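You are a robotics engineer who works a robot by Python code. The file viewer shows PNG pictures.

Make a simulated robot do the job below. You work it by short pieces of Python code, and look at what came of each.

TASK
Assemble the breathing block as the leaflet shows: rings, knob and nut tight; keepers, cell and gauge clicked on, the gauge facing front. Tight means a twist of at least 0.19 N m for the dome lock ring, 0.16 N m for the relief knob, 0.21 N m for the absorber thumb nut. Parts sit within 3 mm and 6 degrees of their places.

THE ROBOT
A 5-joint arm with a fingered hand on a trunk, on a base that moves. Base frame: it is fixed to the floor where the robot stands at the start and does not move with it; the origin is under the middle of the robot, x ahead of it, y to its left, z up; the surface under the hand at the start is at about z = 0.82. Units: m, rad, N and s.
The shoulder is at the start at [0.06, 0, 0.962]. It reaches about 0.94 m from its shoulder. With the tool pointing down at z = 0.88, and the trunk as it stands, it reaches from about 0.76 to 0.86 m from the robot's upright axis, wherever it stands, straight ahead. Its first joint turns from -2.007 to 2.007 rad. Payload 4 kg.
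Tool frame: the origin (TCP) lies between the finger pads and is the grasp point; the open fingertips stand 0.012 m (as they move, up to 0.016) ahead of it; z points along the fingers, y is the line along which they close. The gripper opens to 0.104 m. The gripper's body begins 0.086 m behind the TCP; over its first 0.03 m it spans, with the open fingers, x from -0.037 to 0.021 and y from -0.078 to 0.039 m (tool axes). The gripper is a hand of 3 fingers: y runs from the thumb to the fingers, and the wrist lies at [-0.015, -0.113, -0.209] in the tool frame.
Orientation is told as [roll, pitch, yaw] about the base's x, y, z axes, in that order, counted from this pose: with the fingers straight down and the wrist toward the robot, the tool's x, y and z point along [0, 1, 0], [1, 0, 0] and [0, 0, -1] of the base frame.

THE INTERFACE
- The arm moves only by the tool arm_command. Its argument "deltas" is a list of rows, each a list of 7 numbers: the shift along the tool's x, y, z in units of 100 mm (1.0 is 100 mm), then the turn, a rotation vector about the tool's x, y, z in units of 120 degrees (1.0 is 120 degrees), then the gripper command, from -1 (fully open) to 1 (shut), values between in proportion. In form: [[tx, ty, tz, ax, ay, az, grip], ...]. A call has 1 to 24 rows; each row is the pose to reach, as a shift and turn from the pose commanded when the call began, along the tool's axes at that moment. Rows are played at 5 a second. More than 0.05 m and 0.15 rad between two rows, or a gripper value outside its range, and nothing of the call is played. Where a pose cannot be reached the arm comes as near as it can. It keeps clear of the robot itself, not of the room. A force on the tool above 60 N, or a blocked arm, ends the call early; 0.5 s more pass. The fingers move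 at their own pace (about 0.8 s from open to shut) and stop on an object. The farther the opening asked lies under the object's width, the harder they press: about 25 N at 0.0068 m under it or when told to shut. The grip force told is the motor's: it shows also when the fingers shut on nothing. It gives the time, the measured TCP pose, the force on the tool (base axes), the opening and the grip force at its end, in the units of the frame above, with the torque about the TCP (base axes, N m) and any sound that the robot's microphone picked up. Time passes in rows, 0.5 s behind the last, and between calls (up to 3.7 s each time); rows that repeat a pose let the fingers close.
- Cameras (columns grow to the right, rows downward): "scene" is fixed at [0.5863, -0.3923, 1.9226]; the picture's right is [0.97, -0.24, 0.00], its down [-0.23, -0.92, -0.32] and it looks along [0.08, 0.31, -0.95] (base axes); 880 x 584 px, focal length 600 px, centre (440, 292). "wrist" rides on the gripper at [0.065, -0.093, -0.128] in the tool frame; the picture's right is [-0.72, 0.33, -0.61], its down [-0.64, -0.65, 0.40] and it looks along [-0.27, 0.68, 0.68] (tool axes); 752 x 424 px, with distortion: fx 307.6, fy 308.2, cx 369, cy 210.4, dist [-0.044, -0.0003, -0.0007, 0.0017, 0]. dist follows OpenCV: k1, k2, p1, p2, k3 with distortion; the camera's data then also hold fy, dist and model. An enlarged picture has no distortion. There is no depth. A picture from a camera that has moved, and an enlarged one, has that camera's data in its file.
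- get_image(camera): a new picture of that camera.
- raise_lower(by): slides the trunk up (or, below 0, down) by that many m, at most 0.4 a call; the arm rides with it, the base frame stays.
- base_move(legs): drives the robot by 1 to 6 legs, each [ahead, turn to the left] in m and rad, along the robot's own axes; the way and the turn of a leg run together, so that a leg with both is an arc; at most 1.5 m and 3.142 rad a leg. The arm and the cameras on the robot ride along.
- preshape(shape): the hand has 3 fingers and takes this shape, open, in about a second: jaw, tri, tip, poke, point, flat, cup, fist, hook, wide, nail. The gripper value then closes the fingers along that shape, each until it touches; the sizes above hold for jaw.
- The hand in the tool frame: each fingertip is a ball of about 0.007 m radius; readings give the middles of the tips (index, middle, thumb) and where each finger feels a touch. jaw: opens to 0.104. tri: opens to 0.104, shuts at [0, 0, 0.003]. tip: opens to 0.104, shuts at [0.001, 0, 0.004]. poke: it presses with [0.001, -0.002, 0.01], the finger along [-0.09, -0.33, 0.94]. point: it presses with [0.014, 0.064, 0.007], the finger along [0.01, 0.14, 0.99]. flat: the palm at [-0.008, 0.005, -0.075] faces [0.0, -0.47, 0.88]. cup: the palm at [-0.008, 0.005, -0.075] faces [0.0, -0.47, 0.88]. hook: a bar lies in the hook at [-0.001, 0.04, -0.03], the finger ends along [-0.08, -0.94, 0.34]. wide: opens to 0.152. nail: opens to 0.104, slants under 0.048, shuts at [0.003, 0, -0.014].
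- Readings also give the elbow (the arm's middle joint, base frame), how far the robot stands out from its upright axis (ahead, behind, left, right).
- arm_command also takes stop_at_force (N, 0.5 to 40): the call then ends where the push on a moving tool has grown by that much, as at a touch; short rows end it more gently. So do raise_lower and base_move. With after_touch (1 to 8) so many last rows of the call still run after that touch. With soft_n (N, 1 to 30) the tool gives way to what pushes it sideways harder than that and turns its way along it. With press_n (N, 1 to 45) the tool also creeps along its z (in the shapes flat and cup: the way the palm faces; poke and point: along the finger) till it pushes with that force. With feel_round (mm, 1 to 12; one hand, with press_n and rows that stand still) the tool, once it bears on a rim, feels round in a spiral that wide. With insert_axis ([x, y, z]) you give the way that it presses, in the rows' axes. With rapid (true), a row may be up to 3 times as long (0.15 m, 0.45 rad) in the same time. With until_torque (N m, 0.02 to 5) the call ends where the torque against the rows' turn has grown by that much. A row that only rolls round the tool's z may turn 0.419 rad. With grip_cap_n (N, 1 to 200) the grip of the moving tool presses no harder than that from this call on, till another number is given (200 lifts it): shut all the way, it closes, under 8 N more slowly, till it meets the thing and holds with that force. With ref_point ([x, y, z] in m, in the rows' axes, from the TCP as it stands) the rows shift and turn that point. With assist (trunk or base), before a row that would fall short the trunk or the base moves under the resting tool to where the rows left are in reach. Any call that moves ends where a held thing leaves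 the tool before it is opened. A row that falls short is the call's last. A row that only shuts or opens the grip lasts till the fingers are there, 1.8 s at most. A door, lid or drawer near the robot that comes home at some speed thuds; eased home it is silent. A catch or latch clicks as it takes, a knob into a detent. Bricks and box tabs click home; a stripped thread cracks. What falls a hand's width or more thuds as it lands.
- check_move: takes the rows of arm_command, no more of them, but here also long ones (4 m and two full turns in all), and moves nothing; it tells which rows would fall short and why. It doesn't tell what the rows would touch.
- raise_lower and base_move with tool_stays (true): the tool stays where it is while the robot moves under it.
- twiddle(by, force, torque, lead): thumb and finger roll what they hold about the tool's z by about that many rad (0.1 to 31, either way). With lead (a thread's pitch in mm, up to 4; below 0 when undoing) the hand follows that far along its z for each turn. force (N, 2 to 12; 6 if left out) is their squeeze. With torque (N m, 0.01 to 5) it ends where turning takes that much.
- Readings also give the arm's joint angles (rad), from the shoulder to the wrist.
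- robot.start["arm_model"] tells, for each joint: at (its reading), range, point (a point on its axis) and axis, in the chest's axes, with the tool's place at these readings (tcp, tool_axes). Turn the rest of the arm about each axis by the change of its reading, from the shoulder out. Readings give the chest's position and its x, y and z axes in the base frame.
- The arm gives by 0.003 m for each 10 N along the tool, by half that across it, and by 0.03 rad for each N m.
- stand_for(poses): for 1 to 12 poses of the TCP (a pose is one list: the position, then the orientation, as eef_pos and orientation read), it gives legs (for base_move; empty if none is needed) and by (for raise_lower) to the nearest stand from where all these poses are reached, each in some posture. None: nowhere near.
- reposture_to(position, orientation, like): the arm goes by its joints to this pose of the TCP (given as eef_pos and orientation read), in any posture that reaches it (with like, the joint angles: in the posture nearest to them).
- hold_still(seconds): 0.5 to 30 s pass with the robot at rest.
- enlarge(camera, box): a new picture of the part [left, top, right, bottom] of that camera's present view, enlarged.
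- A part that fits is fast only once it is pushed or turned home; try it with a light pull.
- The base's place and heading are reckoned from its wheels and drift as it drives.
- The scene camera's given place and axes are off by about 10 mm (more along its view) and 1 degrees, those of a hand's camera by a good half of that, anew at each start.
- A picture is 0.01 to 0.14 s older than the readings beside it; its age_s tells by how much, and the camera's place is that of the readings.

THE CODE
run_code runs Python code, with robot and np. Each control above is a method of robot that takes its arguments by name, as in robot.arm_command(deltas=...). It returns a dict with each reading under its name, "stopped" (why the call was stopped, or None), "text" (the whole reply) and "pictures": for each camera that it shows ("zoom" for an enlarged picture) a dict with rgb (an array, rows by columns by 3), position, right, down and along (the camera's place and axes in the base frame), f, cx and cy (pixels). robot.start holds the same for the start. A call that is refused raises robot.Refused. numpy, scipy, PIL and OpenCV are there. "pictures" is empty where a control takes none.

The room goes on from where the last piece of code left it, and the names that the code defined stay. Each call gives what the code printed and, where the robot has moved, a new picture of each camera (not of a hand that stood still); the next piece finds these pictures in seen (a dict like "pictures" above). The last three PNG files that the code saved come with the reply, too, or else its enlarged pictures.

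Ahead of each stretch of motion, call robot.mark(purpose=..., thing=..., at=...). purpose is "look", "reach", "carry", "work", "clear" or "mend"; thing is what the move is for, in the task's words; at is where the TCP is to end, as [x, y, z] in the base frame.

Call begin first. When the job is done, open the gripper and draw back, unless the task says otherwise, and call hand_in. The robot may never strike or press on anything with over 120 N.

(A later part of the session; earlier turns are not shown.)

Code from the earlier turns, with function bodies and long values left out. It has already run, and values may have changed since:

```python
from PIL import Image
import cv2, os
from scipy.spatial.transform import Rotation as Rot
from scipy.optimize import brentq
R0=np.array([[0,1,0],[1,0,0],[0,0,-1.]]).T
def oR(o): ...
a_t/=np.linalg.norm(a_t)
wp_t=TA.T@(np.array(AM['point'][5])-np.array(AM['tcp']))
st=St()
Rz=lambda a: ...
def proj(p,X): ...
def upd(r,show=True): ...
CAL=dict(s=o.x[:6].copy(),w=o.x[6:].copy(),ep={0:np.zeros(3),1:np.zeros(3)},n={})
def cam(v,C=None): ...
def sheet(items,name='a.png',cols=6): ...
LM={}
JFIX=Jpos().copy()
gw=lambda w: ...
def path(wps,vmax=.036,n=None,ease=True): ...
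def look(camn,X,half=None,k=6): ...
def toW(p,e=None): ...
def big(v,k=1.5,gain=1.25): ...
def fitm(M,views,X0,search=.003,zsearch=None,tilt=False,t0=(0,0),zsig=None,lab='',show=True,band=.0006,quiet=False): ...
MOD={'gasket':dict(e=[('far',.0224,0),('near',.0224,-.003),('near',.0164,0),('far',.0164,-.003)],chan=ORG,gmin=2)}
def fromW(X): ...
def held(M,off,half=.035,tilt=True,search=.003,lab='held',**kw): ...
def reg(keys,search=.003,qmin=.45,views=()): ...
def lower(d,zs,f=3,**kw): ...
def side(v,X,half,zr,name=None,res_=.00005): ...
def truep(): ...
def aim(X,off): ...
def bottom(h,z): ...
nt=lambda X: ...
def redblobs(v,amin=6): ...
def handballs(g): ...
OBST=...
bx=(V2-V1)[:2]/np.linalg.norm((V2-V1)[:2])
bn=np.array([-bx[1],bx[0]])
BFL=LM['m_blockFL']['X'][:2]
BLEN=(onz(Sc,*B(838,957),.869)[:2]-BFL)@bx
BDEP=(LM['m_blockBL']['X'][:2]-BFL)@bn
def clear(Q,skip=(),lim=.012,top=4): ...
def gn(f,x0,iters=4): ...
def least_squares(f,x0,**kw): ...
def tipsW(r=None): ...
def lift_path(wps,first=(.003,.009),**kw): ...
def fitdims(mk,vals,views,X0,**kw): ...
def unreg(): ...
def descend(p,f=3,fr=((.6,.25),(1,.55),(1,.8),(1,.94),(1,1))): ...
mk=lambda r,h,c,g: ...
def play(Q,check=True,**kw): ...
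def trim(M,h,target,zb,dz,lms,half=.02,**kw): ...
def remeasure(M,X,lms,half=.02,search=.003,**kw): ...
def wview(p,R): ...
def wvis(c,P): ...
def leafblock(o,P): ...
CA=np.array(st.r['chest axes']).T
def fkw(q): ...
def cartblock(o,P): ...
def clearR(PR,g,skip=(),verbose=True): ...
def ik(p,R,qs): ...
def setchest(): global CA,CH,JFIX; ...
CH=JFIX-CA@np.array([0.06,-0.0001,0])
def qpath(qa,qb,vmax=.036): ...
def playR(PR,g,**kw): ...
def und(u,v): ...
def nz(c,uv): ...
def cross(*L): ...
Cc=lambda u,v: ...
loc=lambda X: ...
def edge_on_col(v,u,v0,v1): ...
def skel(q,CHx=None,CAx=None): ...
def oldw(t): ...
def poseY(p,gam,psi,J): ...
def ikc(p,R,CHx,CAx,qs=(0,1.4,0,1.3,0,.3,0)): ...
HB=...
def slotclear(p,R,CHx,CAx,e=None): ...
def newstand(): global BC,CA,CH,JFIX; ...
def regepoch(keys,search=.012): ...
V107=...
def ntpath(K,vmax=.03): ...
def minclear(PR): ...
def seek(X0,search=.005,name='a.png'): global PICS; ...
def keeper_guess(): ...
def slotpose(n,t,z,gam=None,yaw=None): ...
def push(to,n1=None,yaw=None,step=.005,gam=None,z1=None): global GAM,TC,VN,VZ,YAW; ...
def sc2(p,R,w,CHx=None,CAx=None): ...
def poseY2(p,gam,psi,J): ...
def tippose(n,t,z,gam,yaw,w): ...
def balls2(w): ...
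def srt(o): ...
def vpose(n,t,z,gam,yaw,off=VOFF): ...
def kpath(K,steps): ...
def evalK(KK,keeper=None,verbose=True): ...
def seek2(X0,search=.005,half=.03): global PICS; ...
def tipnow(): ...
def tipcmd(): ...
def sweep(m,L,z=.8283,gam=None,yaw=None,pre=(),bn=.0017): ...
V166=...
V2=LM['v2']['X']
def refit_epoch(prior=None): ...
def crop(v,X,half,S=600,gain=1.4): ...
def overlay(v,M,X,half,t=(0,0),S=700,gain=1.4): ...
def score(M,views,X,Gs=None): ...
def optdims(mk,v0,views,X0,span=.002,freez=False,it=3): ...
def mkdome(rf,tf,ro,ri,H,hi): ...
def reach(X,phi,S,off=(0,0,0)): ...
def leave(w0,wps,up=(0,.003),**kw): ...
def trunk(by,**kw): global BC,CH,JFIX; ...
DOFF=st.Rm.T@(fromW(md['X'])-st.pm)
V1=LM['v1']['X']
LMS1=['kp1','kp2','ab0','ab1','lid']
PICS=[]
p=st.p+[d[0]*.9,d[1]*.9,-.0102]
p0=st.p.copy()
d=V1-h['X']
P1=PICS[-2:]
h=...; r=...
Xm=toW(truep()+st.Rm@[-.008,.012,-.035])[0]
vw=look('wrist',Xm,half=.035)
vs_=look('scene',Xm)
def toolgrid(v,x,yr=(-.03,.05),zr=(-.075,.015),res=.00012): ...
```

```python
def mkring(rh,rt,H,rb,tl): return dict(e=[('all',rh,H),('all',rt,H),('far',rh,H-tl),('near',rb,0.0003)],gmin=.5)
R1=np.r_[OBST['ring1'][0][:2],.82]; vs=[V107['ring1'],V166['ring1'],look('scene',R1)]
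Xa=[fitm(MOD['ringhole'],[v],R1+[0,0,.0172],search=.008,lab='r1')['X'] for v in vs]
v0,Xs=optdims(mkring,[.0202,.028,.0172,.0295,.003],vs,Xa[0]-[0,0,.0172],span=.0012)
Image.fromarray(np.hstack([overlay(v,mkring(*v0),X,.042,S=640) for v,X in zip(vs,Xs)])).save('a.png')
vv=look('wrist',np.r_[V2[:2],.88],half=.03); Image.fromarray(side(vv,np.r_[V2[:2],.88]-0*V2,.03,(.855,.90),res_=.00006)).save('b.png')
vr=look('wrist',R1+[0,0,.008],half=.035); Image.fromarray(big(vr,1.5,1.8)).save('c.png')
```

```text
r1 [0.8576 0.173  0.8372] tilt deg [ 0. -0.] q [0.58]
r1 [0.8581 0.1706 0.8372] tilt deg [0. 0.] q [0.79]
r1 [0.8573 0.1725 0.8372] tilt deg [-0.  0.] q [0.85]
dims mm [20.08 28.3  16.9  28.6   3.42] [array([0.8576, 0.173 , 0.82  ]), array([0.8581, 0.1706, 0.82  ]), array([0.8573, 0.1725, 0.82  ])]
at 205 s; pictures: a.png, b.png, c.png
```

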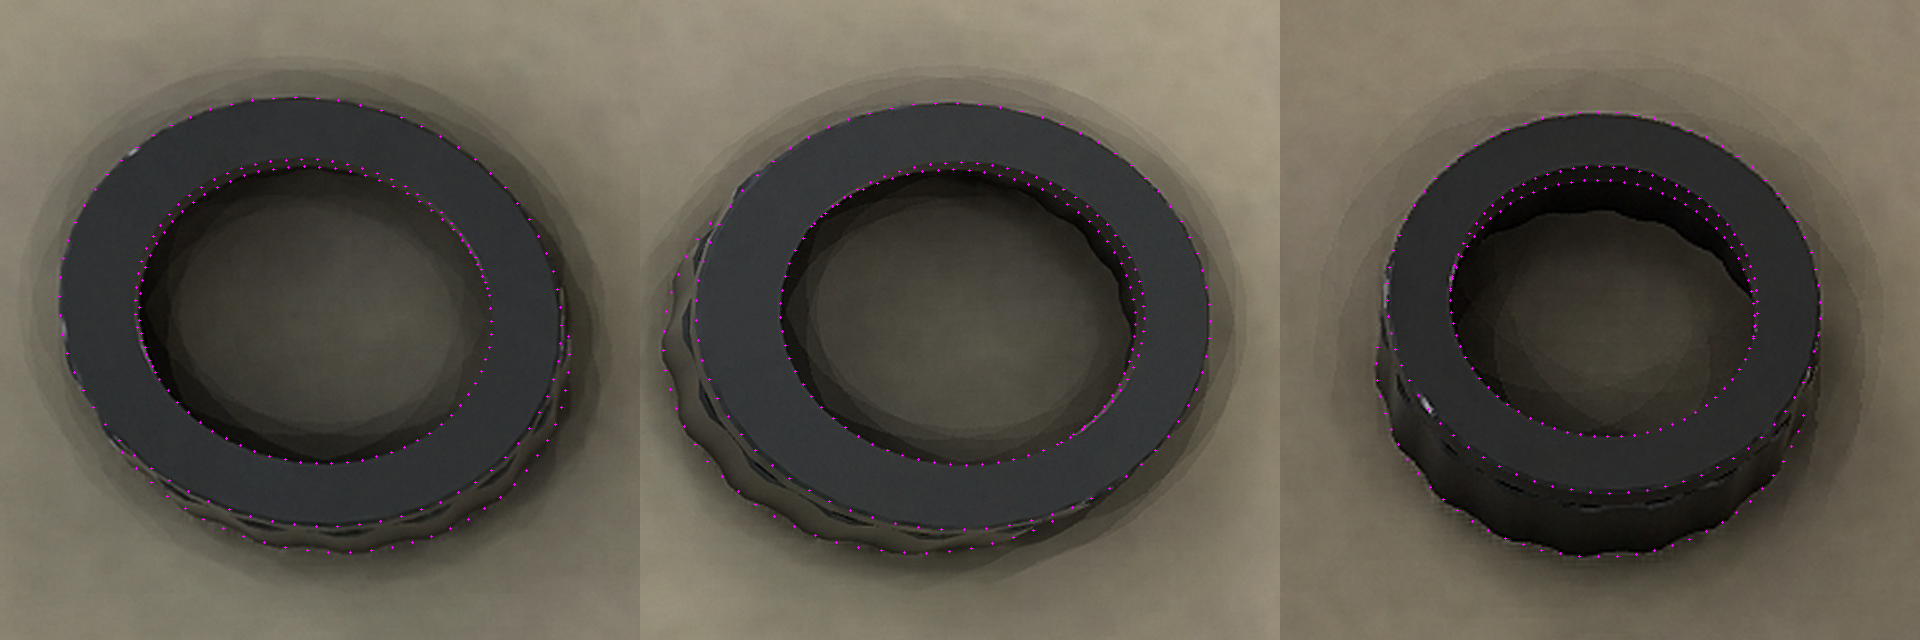

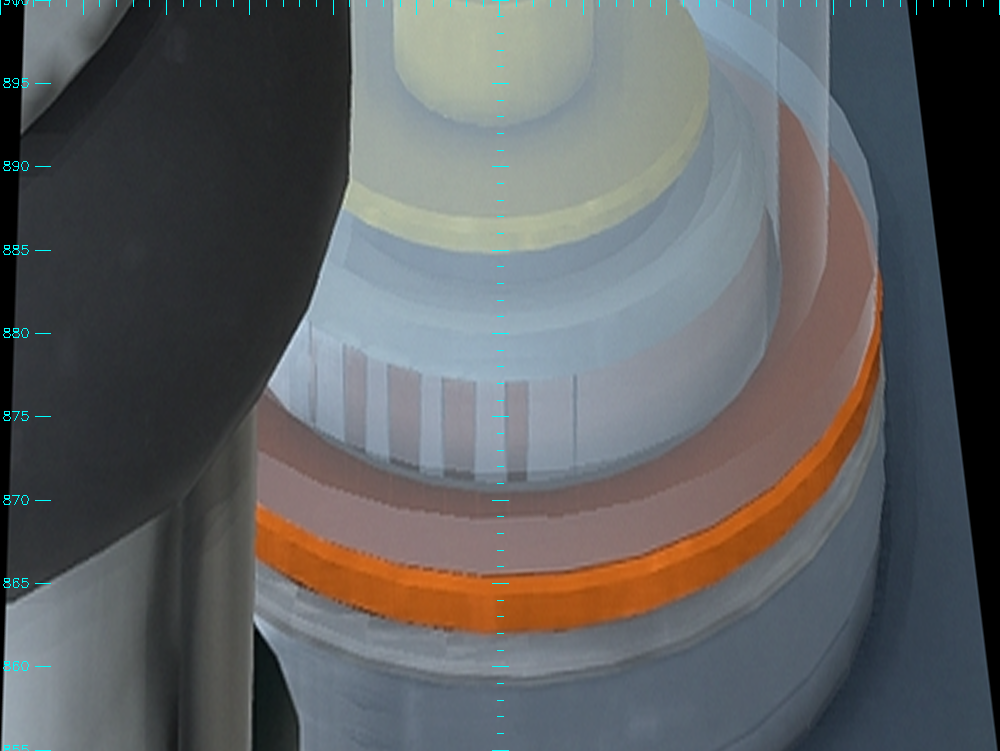

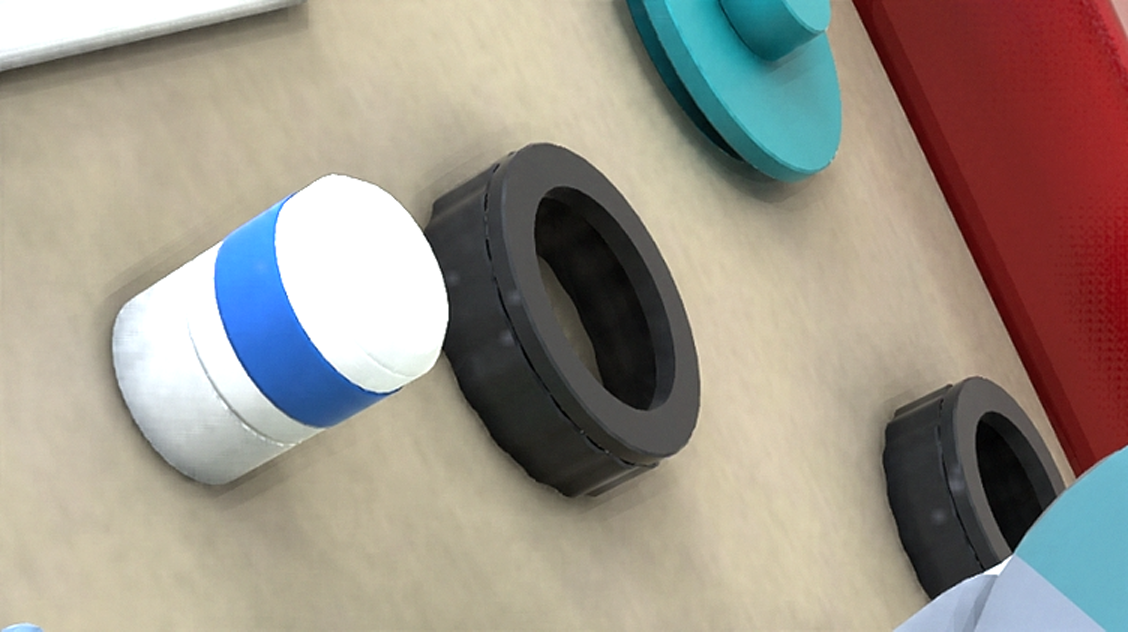

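```python
MOD['ring']=dict(e=[('all',.0201,.017),('all',.0283,.017),('far',.0201,.0133),('near',.0286,.0003),('side',.029,.002,.013)],gmin=.5)
R1=Xs[2].copy(); OBST['ring1']=(R1,.029,.837)
def jawballs(w):
    h=w/2; B=[]
    for nm,x,x2 in(('i',.006,.008),('m',-.011,-.014)):
        B+=[(nm+'tip',(x,h+.007,.0035),.007),(nm+'2',(x,h*.8+.016,-.015),.009),(nm+'3',(x2,h*.5+.026,-.04),.011),(nm+'3b',(x2,h*.25+.027,-.06),.011),(nm+'cp',(x2,.027,-.08),.014)]
    return B+[('ttip',(0,-h-.008,.0025),.008),('t2',(0,-h*.85-.017,-.015),.011),('t3',(0,-h*.45-.035,-.045),.015),('t4',(0,-.048,-.08),.022),('p1',(-.002,.003,-.098),.026),('p2',(-.002,-.028,-.105),.028)]+[b for b in HB if b[0] in('ring','blk','wrist','cam')]
def poseU(X,psi,off,u,J=None):
    """tool point off at X (odometry), tool line u level with heading psi; the lean about u follows from the arm's plane"""
    J=JFIX if J is None else J; u=np.array(u)/np.linalg.norm(u); A=Rot.align_vectors([[0,1,0],[0,0,1]],[u,[0,0,1]],weights=[1e6,1])[0].as_matrix()
    RR=lambda ph:Rz(psi)@Rot.from_rotvec([ph,0,0]).as_matrix()@R0@A
    def f(ph):
        R=RR(ph); W=np.array(X)-R@off+R@wp_t-J; a=R@a_t; return W[0]*a[1]-W[1]*a[0]
    ph=brentq(f,-1.25,1.25); R=RR(ph); return np.array(X)-R@off,R,ph
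def roomclear(p,R,balls,skip=(),out=None):
    out={} if out is None else out
    for nm,c,rad in balls:
        X=toW(np.array(p)+R@np.array(c))[0]; D={}
        for k,(C,r_,zt) in OBST.items(): D[k]=np.hypot(max(0,np.hypot(*(X-C)[:2])-r_),max(0,X[2]-zt))
        a,b=(X[:2]-BFL)@bx,(X[:2]-BFL)@bn; D['block']=np.linalg.norm([max(0,-a,a-BLEN),max(0,-b,b-BDEP),max(0,X[2]-.870)])
        n_,t_,z_=nt(X); e=np.array([.149,.262]); s=np.clip((np.array([n_-.811,z_-.822])@e)/(e@e),0,1)
        D['leaflet']=np.linalg.norm([n_-.811-s*e[0],z_-.822-s*e[1],max(0,t_+.3285,-.752-t_)]); D['wall']=1.109-n_; D['rail']=np.hypot(max(0,1.091-n_),max(0,z_-.866))
        if 'tip' not in nm: D['table']=z_-.82
        for k,d in D.items():
            if k not in skip and d-rad<out.get(k,(9,))[0]: out[k]=(round(float(d-rad),3),nm)
    return out
top=lambda o,n=3:sorted([(v[0],k,v[1]) for k,v in o.items()])[:n]
azof=lambda X:np.arctan2(*(fromW(X)-JFIX)[1::-1])
UJ=np.array([.006,.0715,.001]); OJ=np.array([.003,-.0005,.003])
OBST['v1']=(V1,.0195,.927); OBST['v2']=(V2,.0195,.927)
for nm,V in(('V1',V1),('V2',V2)):
    for dy in(55,50,45,40,30,15,0,-15,-25,-30,-35,-40,-45):
        X=fromW(np.r_[V[:2],.886])
        try: p,R,ph=poseU(X,azof(V)+np.radians(dy),OJ,UJ)
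        except ValueError: print(nm,dy,'none'); continue
        q,err=ikc(p,R,CH,CA); print(nm,dy,'lean',round(np.degrees(ph)),np.round(q[[0,1,3,5,6]],2),top(roomclear(p,R,jawballs(.068))))
```

```text
V1 55 lean -62 [-0.17  1.82  2.12 -2.03 -1.2 ] [(0.008, 'block', 'ttip'), (0.014, 'v1', 'm2'), (0.037, 'v2', 'ttip')]
V1 50 lean -49 [-0.15  1.67  2.23 -1.83 -1.03] [(0.008, 'block', 'ttip'), (0.014, 'v1', 'm2'), (0.041, 'v2', 'ttip')]
V1 45 lean -40 [-0.13  1.58  2.28 -1.67 -0.89] [(0.008, 'block', 'ttip'), (0.013, 'v1', 'm3'), (0.044, 'v2', 'ttip')]
V1 40 lean -33 [-0.12  1.51  2.3  -1.55 -0.77] [(0.008, 'block', 'ttip'), (0.012, 'v1', 'm3'), (0.048, 'v2', 'ttip')]
V1 30 lean -22 [-0.09  1.42  2.32 -1.37 -0.56] [(0.008, 'block', 'ttip'), (0.012, 'v1', 'm3'), (0.046, 'cellport', 'mtip')]
V1 15 lean -10 [-0.05  1.37  2.32 -1.23 -0.26] [(0.008, 'block', 'ttip'), (0.013, 'v1', 'm3'), (0.039, 'cellport', 'mtip')]
V1 0 lean 1 [-0.01  1.36  2.32 -1.19  0.03] [(0.008, 'block', 'ttip'), (0.013, 'v1', 'i3'), (0.037, 'cellport', 'm2')]
V1 -15 lean 11 [ 0.02  1.39  2.32 -1.23  0.32] [(0.006, 'block', 'mtip'), (0.013, 'v1', 'i3'), (0.025, 'v2', 'm3')]
V1 -25 lean 19 [ 0.04  1.43  2.31 -1.3   0.52] [(0.003, 'block', 'mtip'), (0.013, 'v2', 'm3b'), (0.014, 'v1', 'ttip')]
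V1 -30 lean 23 [ 0.04  1.46  2.31 -1.35  0.63] [(0.002, 'block', 'mtip'), (0.007, 'v2', 'm3b'), (0.014, 'v1', 'ttip')]
V1 -35 lean 28 [ 0.05  1.5   2.3  -1.42  0.74] [(0.001, 'block', 'mtip'), (0.004, 'v2', 'm3b'), (0.014, 'v1', 'ttip')]
V1 -40 lean 33 [ 0.06  1.55  2.28 -1.51  0.85] [(-0.0, 'block', 'mtip'), (0.001, 'v2', 'm3'), (0.014, 'v1', 'ttip')]
V1 -45 lean 40 [ 0.06  1.62  2.25 -1.61  0.98] [(-0.002, 'block', 'mtip'), (0.001, 'v2', 'm3'), (0.014, 'v1', 'ttip')]
V2 55 lean -63 [ 0.11  1.79  2.09 -1.99 -1.21] [(-0.011, 'v1', 'icp'), (0.008, 'block', 'ttip'), (0.014, 'v2', 'mtip')]
V2 50 lean -49 [ 0.13  1.64  2.2  -1.77 -1.03] [(-0.003, 'v1', 'icp'), (0.008, 'block', 'ttip'), (0.014, 'v2', 'm2')]
V2 45 lean -40 [ 0.14  1.54  2.25 -1.61 -0.9 ] [(0.008, 'block', 'ttip'), (0.009, 'v1', 'icp'), (0.013, 'v2', 'm3')]
V2 40 lean -33 [ 0.16  1.47  2.27 -1.48 -0.78] [(0.008, 'block', 'ttip'), (0.012, 'v2', 'm3'), (0.019, 'v1', 'icp')]
V2 30 lean -22 [ 0.18  1.39  2.28 -1.3  -0.56] [(0.008, 'block', 'ttip'), (0.012, 'v2', 'm3'), (0.038, 'v1', 'icp')]
V2 15 lean -9 [ 0.22  1.34  2.28 -1.16 -0.26] [(0.008, 'block', 'ttip'), (0.013, 'v2', 'm3'), (0.042, 'gport', 'mtip')]
V2 0 lean 1 [ 0.26  1.33  2.27 -1.12  0.03] [(0.008, 'block', 'ttip'), (0.013, 'v2', 'i3'), (0.042, 'relief', 'm2')]
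V2 -15 lean 11 [ 0.29  1.36  2.27 -1.16  0.33] [(0.006, 'block', 'mtip'), (0.013, 'v2', 'i3'), (0.027, 'relief', 'm2')]
V2 -25 lean 19 [ 0.3   1.4   2.27 -1.23  0.53] [(0.003, 'block', 'mtip'), (0.014, 'v2', 'ttip'), (0.019, 'relief', 'm2')]
V2 -30 lean 23 [ 0.31  1.43  2.27 -1.29  0.64] [(0.002, 'block', 'mtip'), (0.014, 'v2', 'ttip'), (0.016, 'relief', 'm2')]
V2 -35 lean 28 [ 0.32  1.47  2.26 -1.36  0.75] [(0.001, 'block', 'mtip'), (0.014, 'relief', 'm2'), (0.014, 'v2', 'ttip')]
V2 -40 lean 34 [ 0.32  1.52  2.25 -1.44  0.86] [(-0.001, 'block', 'mtip'), (0.013, 'relief', 'm2'), (0.014, 'v2', 'ttip')]
V2 -45 lean 40 [ 0.32  1.59  2.22 -1.55  0.99] [(-0.002, 'block', 'mtip'), (0.014, 'relief', 'm2'), (0.014, 'v2', 'ttip')]
at 205 s; pictures: none, as the robot has not moved
```

```python
for k,L in(('poppet','m_poppet top'),('knob','m_knob top'),('cell','m_cell top'),('spring','m_spring top')): OBST[k]=(LM[L]['X'],OBST[k][1],LM[L]['X'][2]+.001)
OBST['nut']=(LM['nut']['X'],.016,.837); OBST['cart']=(LM['cart']['X'],.027,.882)
for dy in(30,40,45):
    for z,w in((.830,.072),(.875,.104)):
        p,R,ph=poseU(fromW(np.r_[R1[:2],z]),azof(R1)+np.radians(dy),OJ,UJ); q,err=ikc(p,R,CH,CA); print(dy,z,round(np.degrees(ph)),np.round(q[[0,1,3,5,6]],2),err<1e-3,top(roomclear(p,R,jawballs(w),skip=('ring1',)),4))
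```

```text
30 0.83 -22 [-0.13  1.57  1.21 -0.42 -0.57] True [(0.015, 'table', 't2'), (0.03, 'knob', 't3'), (0.034, 'cell', 't3'), (0.035, 'poppet', 'ttip')]
30 0.875 -22 [-0.13  1.44  1.35 -0.43 -0.57] True [(0.028, 'knob', 'ttip'), (0.035, 'poppet', 'ttip'), (0.053, 'cell', 't2'), (0.056, 'lid', 'mtip')]
40 0.83 -35 [-0.15  1.6   1.26 -0.61 -0.8 ] True [(0.013, 'table', 't2'), (0.024, 'knob', 't3'), (0.026, 'cell', 't4'), (0.028, 'poppet', 'ttip')]
40 0.875 -35 [-0.15  1.46  1.4  -0.62 -0.8 ] True [(0.025, 'poppet', 'ttip'), (0.03, 'knob', 'ttip'), (0.057, 'cell', 't3'), (0.057, 'table', 't2')]
45 0.83 -43 [-0.16  1.64  1.27 -0.76 -0.94] True [(0.011, 'table', 't2'), (0.017, 'cell', 't4'), (0.021, 'block', 'cam'), (0.021, 'knob', 't3')]
45 0.875 -43 [-0.16  1.5   1.42 -0.77 -0.94] True [(0.021, 'poppet', 'ttip'), (0.03, 'knob', 't2'), (0.046, 'block', 'cam'), (0.053, 'cell', 't3')]
at 205 s; pictures: none, as the robot has not moved
```

```python
def alignU(u): return Rot.align_vectors([[0,1,0],[0,0,1]],[np.array(u)/np.linalg.norm(u),[0,0,1]],weights=[1e6,1])[0].as_matrix()
def poseUl(X,ph,off,u,J=None):
    J=JFIX if J is None else J; A=alignU(u); RR=lambda psi:Rz(psi)@Rot.from_rotvec([ph,0,0]).as_matrix()@R0@A; az=np.arctan2(*(np.array(X)-J)[1::-1])
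    def f(psi):
        R=RR(psi); W=np.array(X)-R@off+R@wp_t-J; a=R@a_t; return W[0]*a[1]-W[1]*a[0]
    psi=brentq(f,az-1.2,az+1.2); R=RR(psi); return np.array(X)-R@off,R,psi
Y=np.array([0,1.,0]); Z3=np.zeros(3)
print('same convention',np.abs(poseUl(st.p,st.phi,Z3,Y)[1]-st.R).max())
def playU(Q,u0,u1=None,off=Z3,balls=None,skip=(),dry=False,**kw):
    """Q: rows (X,lean,g) for the tool point off, with the level line blending from u0 to u1"""
    u1=u0 if u1 is None else u1; a=np.array(u0)/np.linalg.norm(u0); b=np.array(u1)/np.linalg.norm(u1); n=len(Q)
    PR=[poseUl(X,ph,off,a+(b-a)*np.clip((i-.3*n)/(.7*n-1+1e-9),0,1))[:2] for i,(X,ph,g) in enumerate(Q)]
    if balls:
        o={}
        for (p,R),q in zip(PR,Q): roomclear(p,R,balls(max(0,(1-q[2])/2*.104)),skip,o)
        print(n,'rows, clear',top(o,4))
    if dry: return PR
    r=playR(PR,[q[2] for q in Q],**kw)
    if r is not None:
        if r['stopped']:
            j=int(np.argmin([np.linalg.norm(p-st.pm)+.05*np.linalg.norm(R-st.Rm) for p,R in PR])); st.phi=Q[j][1]; st.R=fkw(ik(st.p,st.Rm,st.r['joint angles']))[1]
        else: st.phi=Q[-1][1]; print('   read-cmd mm',np.round((st.pm-st.p)*1e3,1))
        print('   touch',r.get('touch'),r.get('heard',''))
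    return r
ph_=poseUl(fromW(np.r_[R1[:2],.872]),np.radians(-35),OJ,UJ)[0]; p0=st.p.copy()
Q=leave(.054,[(p0+[0,0,.034],None,gw(.058)),(p0+[.07,.05,.034],-14,gw(.07)),(ph_+[-.04,-.025,.035],-32,-1),(ph_,-35,-1)])
robot.mark(purpose='reach',thing='dome lock ring (near one)',at=[float(x) for x in ph_-[0,0,.042]])
r=playU(Q,Y,UJ,balls=balls2,skip=('v1',))
r=upd(robot.preshape(shape='jaw')); st.g=-1.; print(r['fingertips'])
PICS=[]; reg(['lid','nut','cart','ring2']); mr=fitm(MOD['ring'],[look('wrist',R1+[0,0,.008],half=.04)],R1,search=.003,lab='r1'); print('needed mm',(aim(np.r_[mr['X'][:2],.83],OJ)-st.p)*1e3); sheet(PICS,'a.png')
```

```text
same convention 4.440892098500626e-16
15 rows, clear [(0.023, 'poppet', 'ttip'), (0.024, 'knob', 'ttip'), (0.037, 'ring1', 'ttip'), (0.039, 'block', 'itip')]
t 209.4 p [0.856, 0.1751, 0.8758] o [-0.604, -0.051, 1.197] F [0.1, -0.6, -0.6] T [0.02, 0.0, 0.04] gap 0.0975 gf 0.0 stop None {"joints allow a turn about the tool's z of": [0.0, 0.0]}
   read-cmd mm [ 0.4 -0.1 -0.4]
   touch None 
t 210.4 p [0.8556, 0.1751, 0.8761] o [-0.604, -0.053, 1.196] F [0.0, -0.1, 1.2] T [0.0, 0.0, 0.03] gap 0.0957 gf 0.1 stop None {}
[[0.0052, 0.0537, 0.004], [-0.0111, 0.0561, 0.0039], [-0.0006, -0.059, 0.0009]]
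reg [ 1.5 -0.2 -0.9 -1.8  0.2 -0.4] [('nut', np.float64(0.01)), ('cart', np.float64(0.04))]
  true-cmd mm [ 1.5 -0.2 -1. ]
r1 [0.8563 0.1723 0.82  ] tilt deg [-0.  0.] q [0.64]
needed mm [ -2.5502  -0.0345 -40.9985]
at 212 s; pictures: scene, wrist, a.png
```

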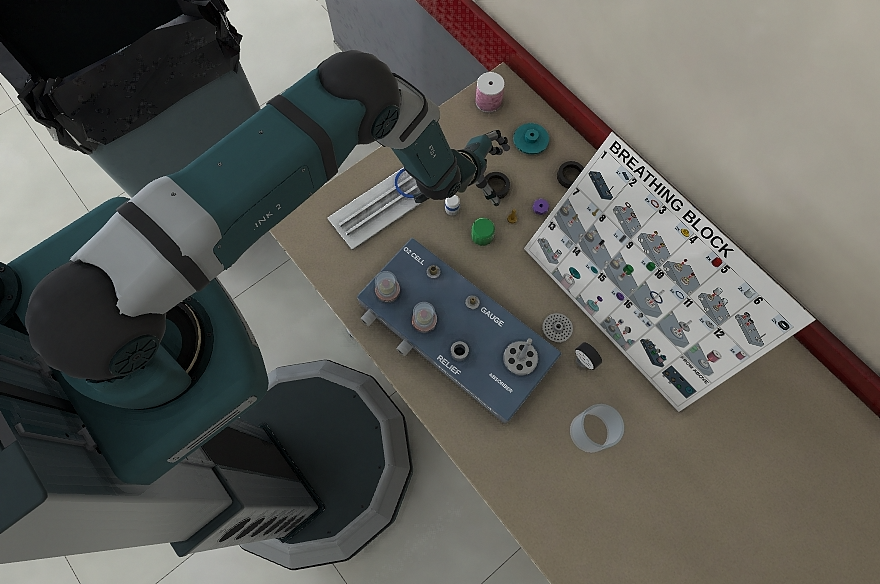

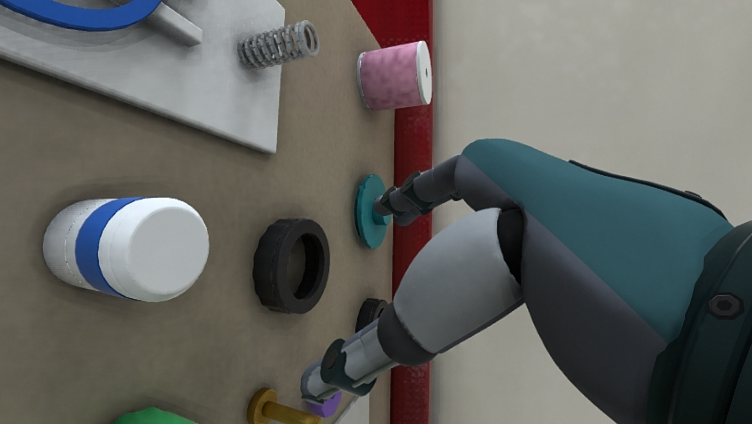

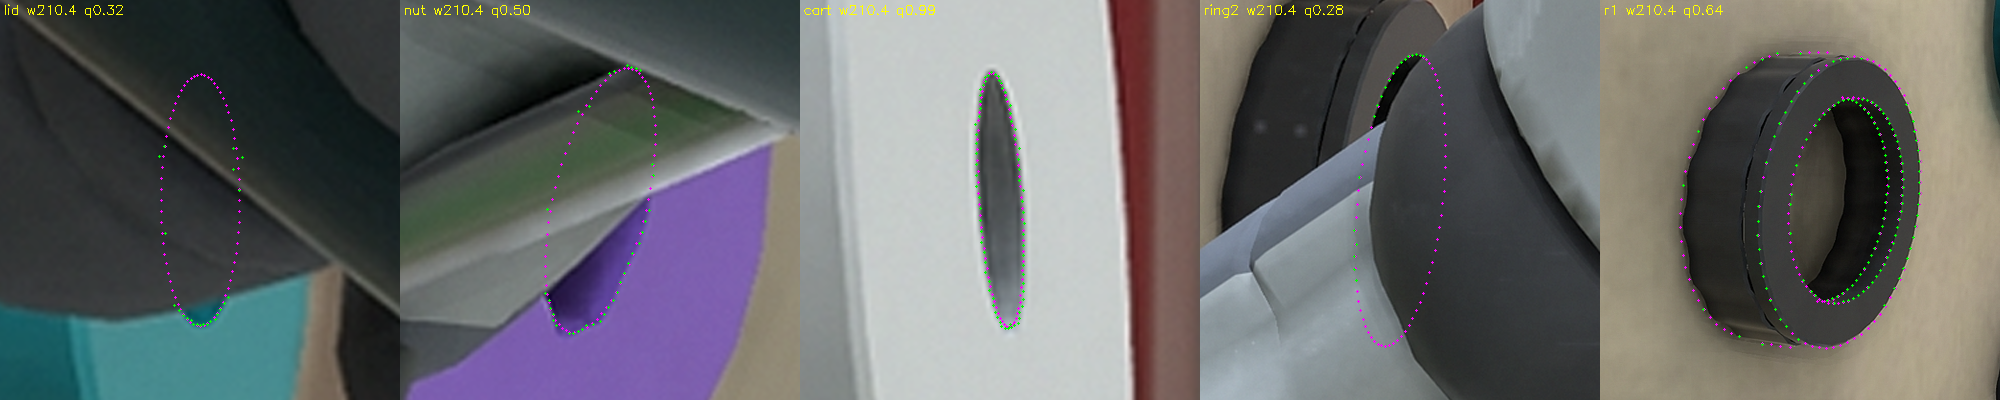

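```python
V210={k:look('wrist',np.r_[OBST[k][0][:2],(.82+OBST[k][2])/2],half=.032) for k in('cell','spring','poppet','cart')}
mr=fitm(MOD['ring'],[look('scene',R1),mr['views'][0]],mr['X'],search=.002,zsearch=0,zsig=.001,lab='r1'); R1=mr['X'].copy()
cur=lambda off:st.p+st.R@off
d=aim(np.r_[R1[:2],.8312],OJ)-st.p; X0=cur(OJ); print(d)
Q=[(X0+d*[a,a,b],st.phi,gw(w)) for a,b,w in((.5,.15,.085),(1,.45,.074),(1,.75,.074),(1,.93,.074),(1,1,.074))]
r=playU(Q,UJ,off=OJ,balls=jawballs,skip=('ring1',)); print(r['fingertips'])
PICS=[]; mr=fitm(MOD['ring'],[look('scene',R1),look('wrist',R1+[0,0,.008],half=.045)],R1,search=.003,zsearch=.002,lab='r1'); print('ring axis (11 mm up) in tool mm',st.Rm.T@(fromW(mr['X']+[0,0,.0112])-st.pm)*1e3); sheet(PICS,'a.png')
```

```text
r1 [0.8575 0.1727 0.8193] tilt deg [-0.  0.] q [0.58 0.68]
[-0.0014  0.0004 -0.0398]
5 rows, clear [(0.015, 'table', 't2'), (0.024, 'knob', 't3'), (0.026, 'cell', 't4'), (0.026, 'poppet', 'ttip')]
t 217.3 p [0.8542, 0.1755, 0.8364] o [-0.604, -0.053, 1.196] F [-0.7, 0.0, -1.2] T [-0.01, 0.05, 0.03] gap 0.0757 gf 0.0 stop None {"joints allow a turn about the tool's z of": [0.0, 0.0]}
   read-cmd mm [-0.1 -0.  -0. ]
   touch None 
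[[0.0061, 0.0425, 0.0038], [-0.0107, 0.0436, 0.0037], [0.0005, -0.0437, 0.0027]]
r1 [0.8578 0.1736 0.8182] tilt deg [0. 0.] q [0.74 0.59]
ring axis (11 mm up) in tool mm [3.363  0.7216 6.2808]
at 217 s; pictures: scene, wrist, a.png
```

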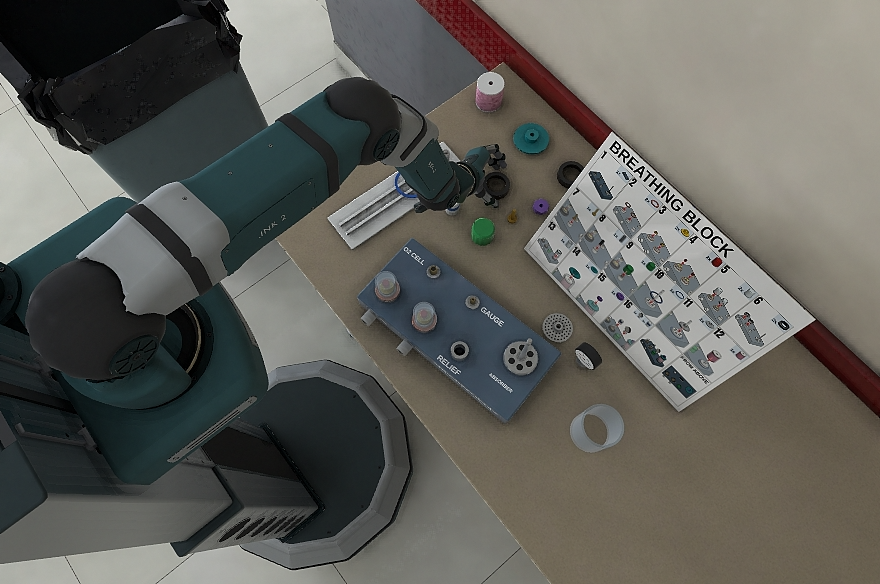

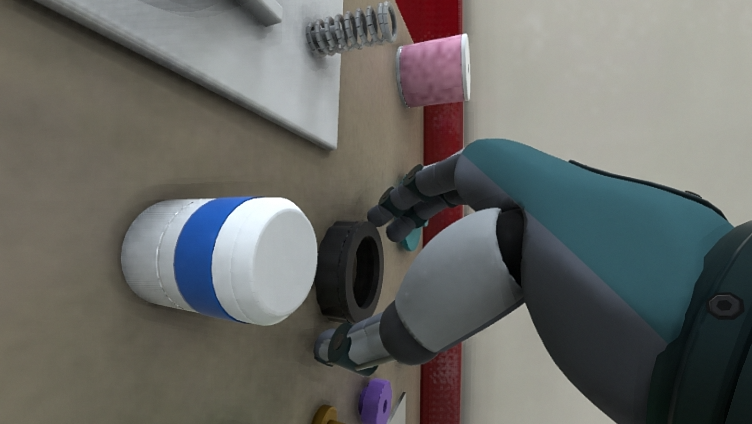

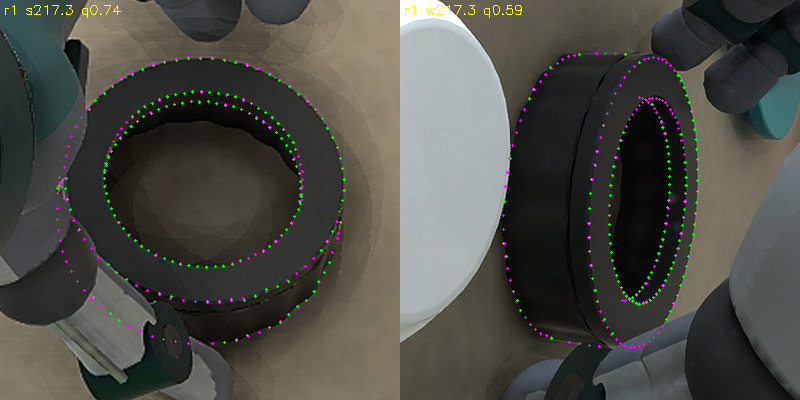

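```python
e=st.Rm.T@(fromW(mr['X']+[0,0,.0112])-st.pm)-OJ; X1=cur(OJ)+st.R@e*.85
r=playU([(X1,st.phi,gw(.066)),(X1,st.phi,gw(.050)),(X1,st.phi,gw(.050))],UJ,off=OJ,grip_cap_n=7); print(r['fingertips'])
PICS=[]; mr=fitm(MOD['ring'],[look('scene',R1),look('wrist',R1+[0,0,.008],half=.045)],mr['X'],search=.003,zsearch=.002,tilt=True,lab='r1'); ROFF=st.Rm.T@(fromW(mr['X'])-st.pm); print('ring axis (11 mm up) in tool mm',st.Rm.T@(fromW(mr['X']+[0,0,.0112])-st.pm)*1e3); sheet(PICS,'a.png')
```

```text
t 218.6 p [0.8564, 0.1754, 0.8331] o [-0.604, -0.057, 1.197] F [0.6, -0.1, 0.4] T [0.01, -0.01, -0.02] gap 0.0522 gf 6.7 stop None {'mean force': [0.02, 0.13, 1.19], 'touch': [[0.005, 0.029, 0.0069], None, [0.0009, -0.0295, 0.0028]], "joints allow a turn about the tool's z of": [0.0, 0.0]}
   read-cmd mm [ 0.4 -0.7 -0.9]
   touch [[0.005, 0.029, 0.0069], None, [0.0009, -0.0295, 0.0028]] 
[[0.0057, 0.0324, 0.0044], [-0.0115, 0.0322, 0.0031], [-0.0004, -0.034, 0.0027]]
r1 [0.857  0.1736 0.8198] tilt deg [-0.3  0.1] q [0.69 0.66]
ring axis (11 mm up) in tool mm [2.8903 0.0319 0.5818]
at 219 s; pictures: scene, wrist, a.png
```

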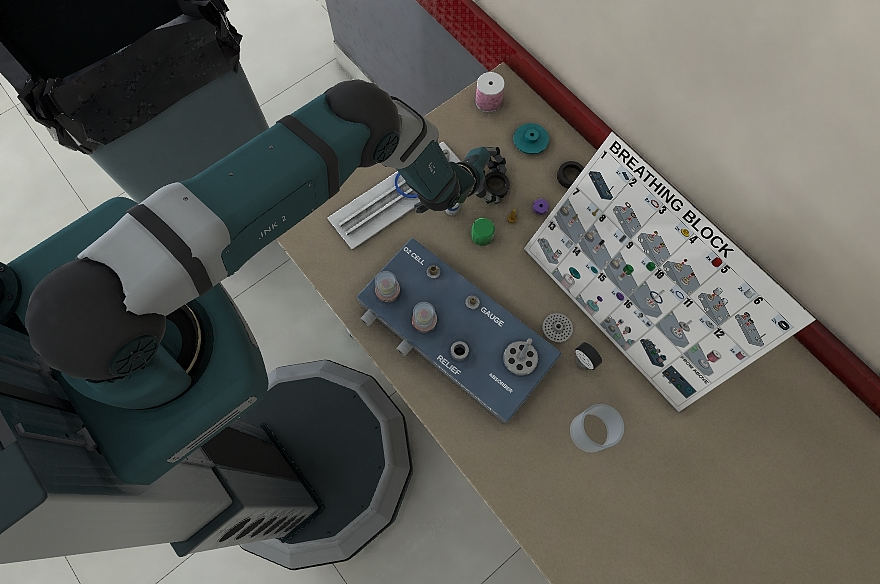

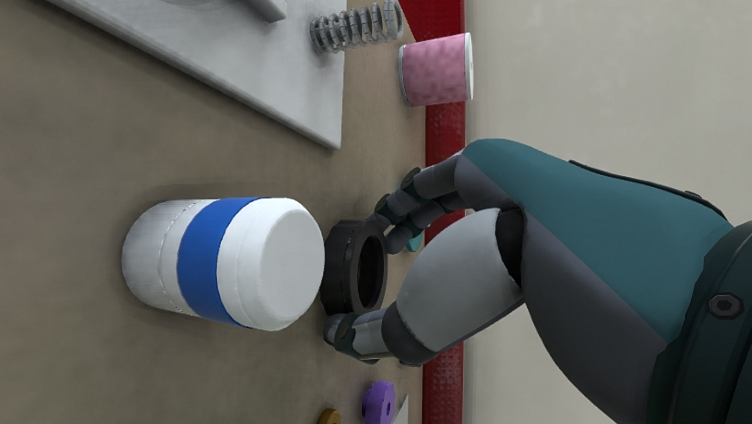

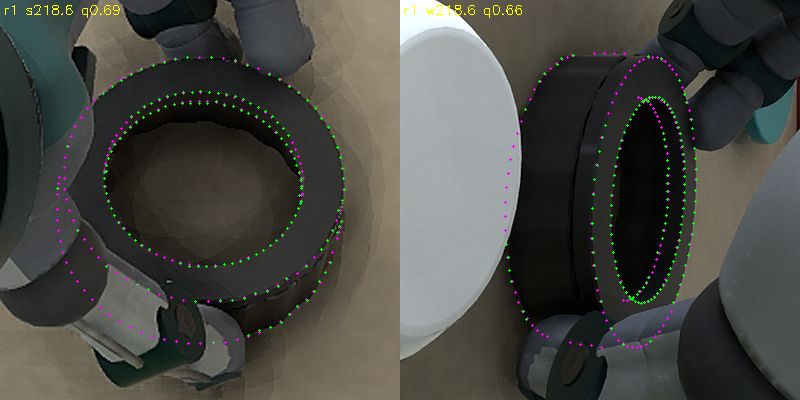

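```python
OBST.pop('ring1')
def pathX(off,wps,first=(),**kw):
    p0=st.p.copy(); st.p=cur(off)
    try: Q=lift_path(wps,first=first,**kw) if len(first) else path(wps,**kw)
    finally: st.p=p0
    return Q
X0=cur(ROFF); Xt=fromW(np.r_[V1[:2],.932])-[.001,.0005,0]
Q=pathX(ROFF,[(X0+[-.01,-.007,.07],None,None),(Xt+[.07,.05,.010],None,None),(Xt+[0,0,.008],None,None),(Xt,None,None)],first=(.003,.009))
print(np.round([nt(toW(q[0])[0]) for q in Q],3))
robot.mark(purpose='carry',thing='dome lock ring',at=[float(x) for x in poseUl(Xt-[0,0,.052],st.phi,ROFF,UJ)[0]])
r=playU(Q,UJ,off=ROFF,balls=jawballs,skip=('table',))
if r:
    PICS=[]; reg(['kp1','kp2','cellport','cellfl','lid','cart'],search=.003,qmin=.55); h,vs=held('ring',ROFF,half=.05); print((h['X']-V1)*1e3); sheet(PICS,'a.png',4)
```

```text
[[ 0.854 -0.185  0.824]
 [ 0.854 -0.185  0.83 ]
 [ 0.851 -0.186  0.846]
 [ 0.841 -0.188  0.877]
 [ 0.815 -0.193  0.895]
 [ 0.784 -0.198  0.904]
 [ 0.752 -0.204  0.911]
 [ 0.721 -0.21   0.918]
 [ 0.689 -0.216  0.925]
 [ 0.657 -0.222  0.932]
 [ 0.626 -0.228  0.938]
 [ 0.593 -0.234  0.941]
 [ 0.561 -0.24   0.941]
 [ 0.538 -0.245  0.939]
 [ 0.531 -0.246  0.932]]
15 rows, clear [(0.011, 'v1', 'itip'), (0.028, 'cell', 't4'), (0.03, 'knob', 't3'), (0.035, 'poppet', 'ttip')]
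t 222.1 p [0.5861, -0.0126, 0.9442] o [-0.609, -0.053, 1.171] F [0.2, 0.5, -0.4] T [0.02, -0.01, 0.02] gap 0.0513 gf 3.7 stop None {'touch': [[0.005, 0.0272, 0.0035], None, [-0.0001, -0.0296, 0.0024]], "joints allow a turn about the tool's z of": [0.0, 0.0]}
   read-cmd mm [ 0.  -0.4 -1.1]
   touch [[0.005, 0.0272, 0.0035], None, [-0.0001, -0.0296, 0.0024]] 
reg [ 0.5  0.3  0.1 -2.   0.8  0.3] [('kp2', np.float64(0.02)), ('cart', np.float64(0.02))]
  true-cmd mm [ 0.5 -0.1 -1. ]
held [ 0.5865 -0.0137  0.9308] tilt deg [-1.  -0.8] q [0.53 0.71]
[ 0.2369 -2.461  36.2827]
at 222 s; pictures: scene, wrist, a.png
```

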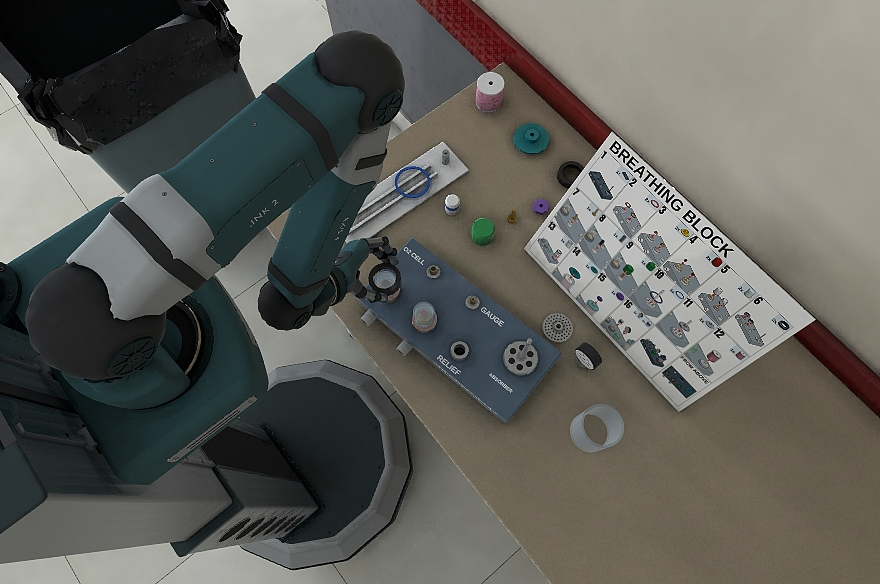

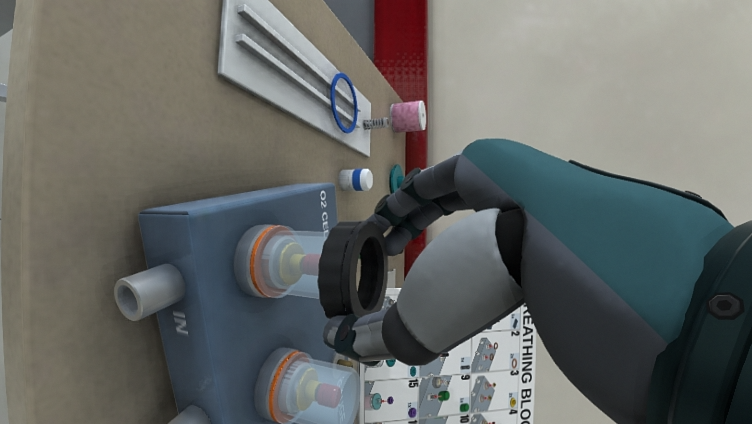

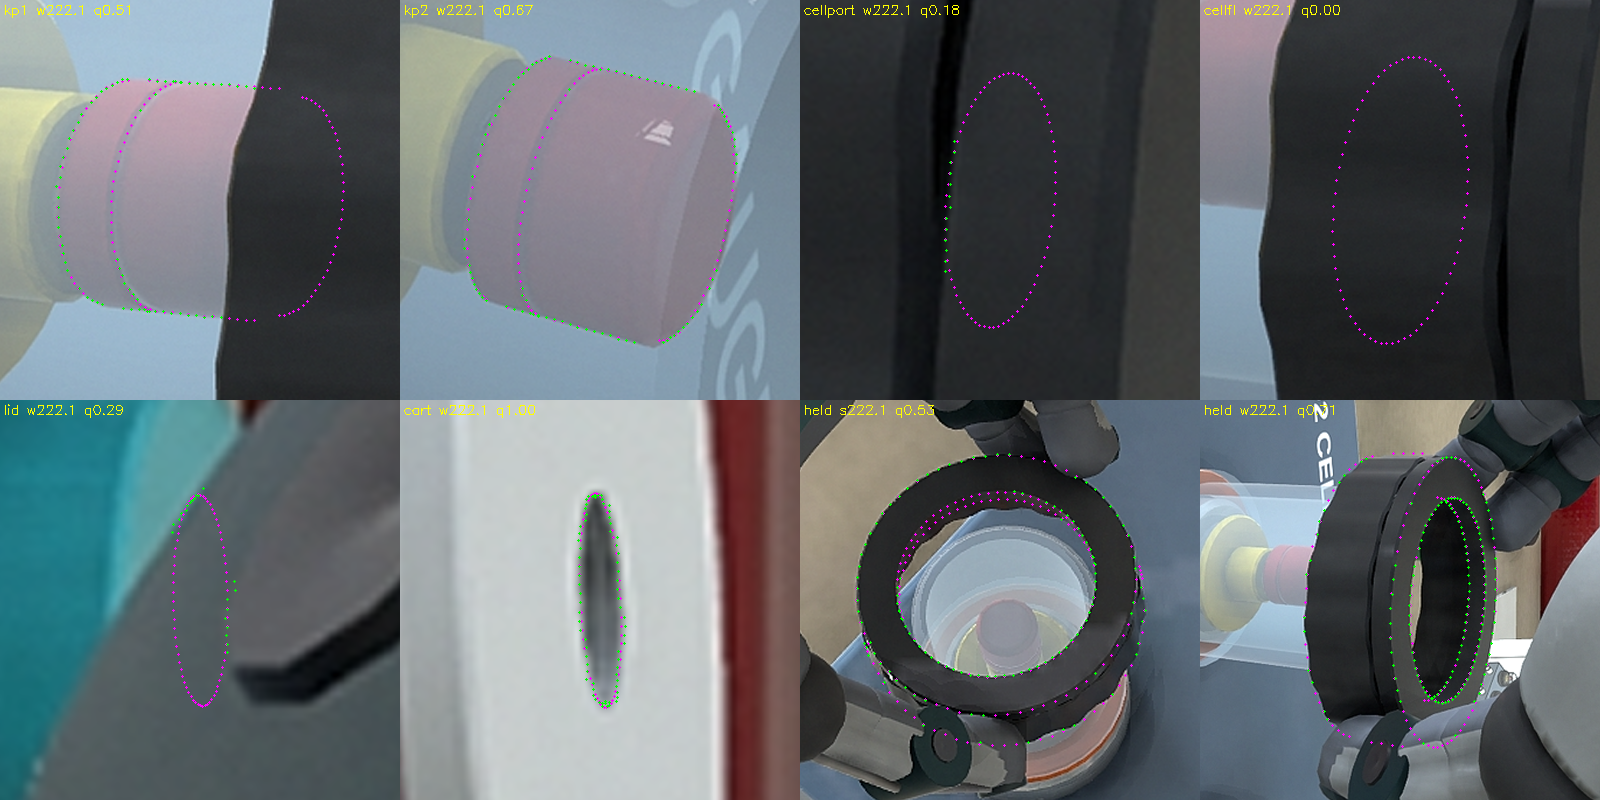

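```python
def moveU(d,fr,u,g=None,**kw):
    X0=cur(OJ); return playU([(X0+np.array(d)*[a,a,b],st.phi,st.g if g is None else g) for a,b in fr],u,off=OJ,**kw)
T1=V1+[.0003,.0003,0]; d=T1-bottom(h,.0133); d[2]=.9175-h['X'][2]; p0=st.p.copy()
r=moveU(d,((.85,.2),(1,.55),(1,.88),(1,1)),UJ,stop_at_force=2.5)
PICS=[]; LMS1=['kp2','cart','dm1']; LM['dm1']=dict(X=np.r_[V1[:2],.870],M='vbase',r=.025); MOD['vbase']=dict(e=[('near',.023,0),('near',.023,.011),('side',.023,.001,.011)],gmin=.5)
h=remeasure('ring',h['X']+(st.p-p0),['kp2','cart'],half=.05,search=.002); d=T1-bottom(h,.0133); print(d*1e3); sheet(PICS,'a.png',4)
```

```text
t 223.2 p [0.5863, -0.0087, 0.9327] o [-0.607, -0.057, 1.174] F [-0.2, 0.0, -0.8] T [0.0, 0.01, -0.02] gap 0.0513 gf 4.2 stop None {'touch': [[0.0049, 0.0268, 0.0043], None, [0.0006, -0.0298, 0.0022]], "joints allow a turn about the tool's z of": [0.0, 0.0]}
   read-cmd mm [-0.   1.   0.7]
   touch [[0.0049, 0.0268, 0.0043], None, [0.0006, -0.0298, 0.0022]] 
reg [ 0.8  0.1 -0.  -1.2  0.5 -0.9] [('kp2', np.float64(0.01)), ('cart', np.float64(0.02))]
  true-cmd mm [0.8 1.1 0.7]
now [ 0.5867 -0.0112  0.918 ] tilt deg [-0.8 -0.6] q [0.54 0.68]
[ -0.0576   0.0591 -36.8093]
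at 223 s; pictures: scene, wrist, a.png
```

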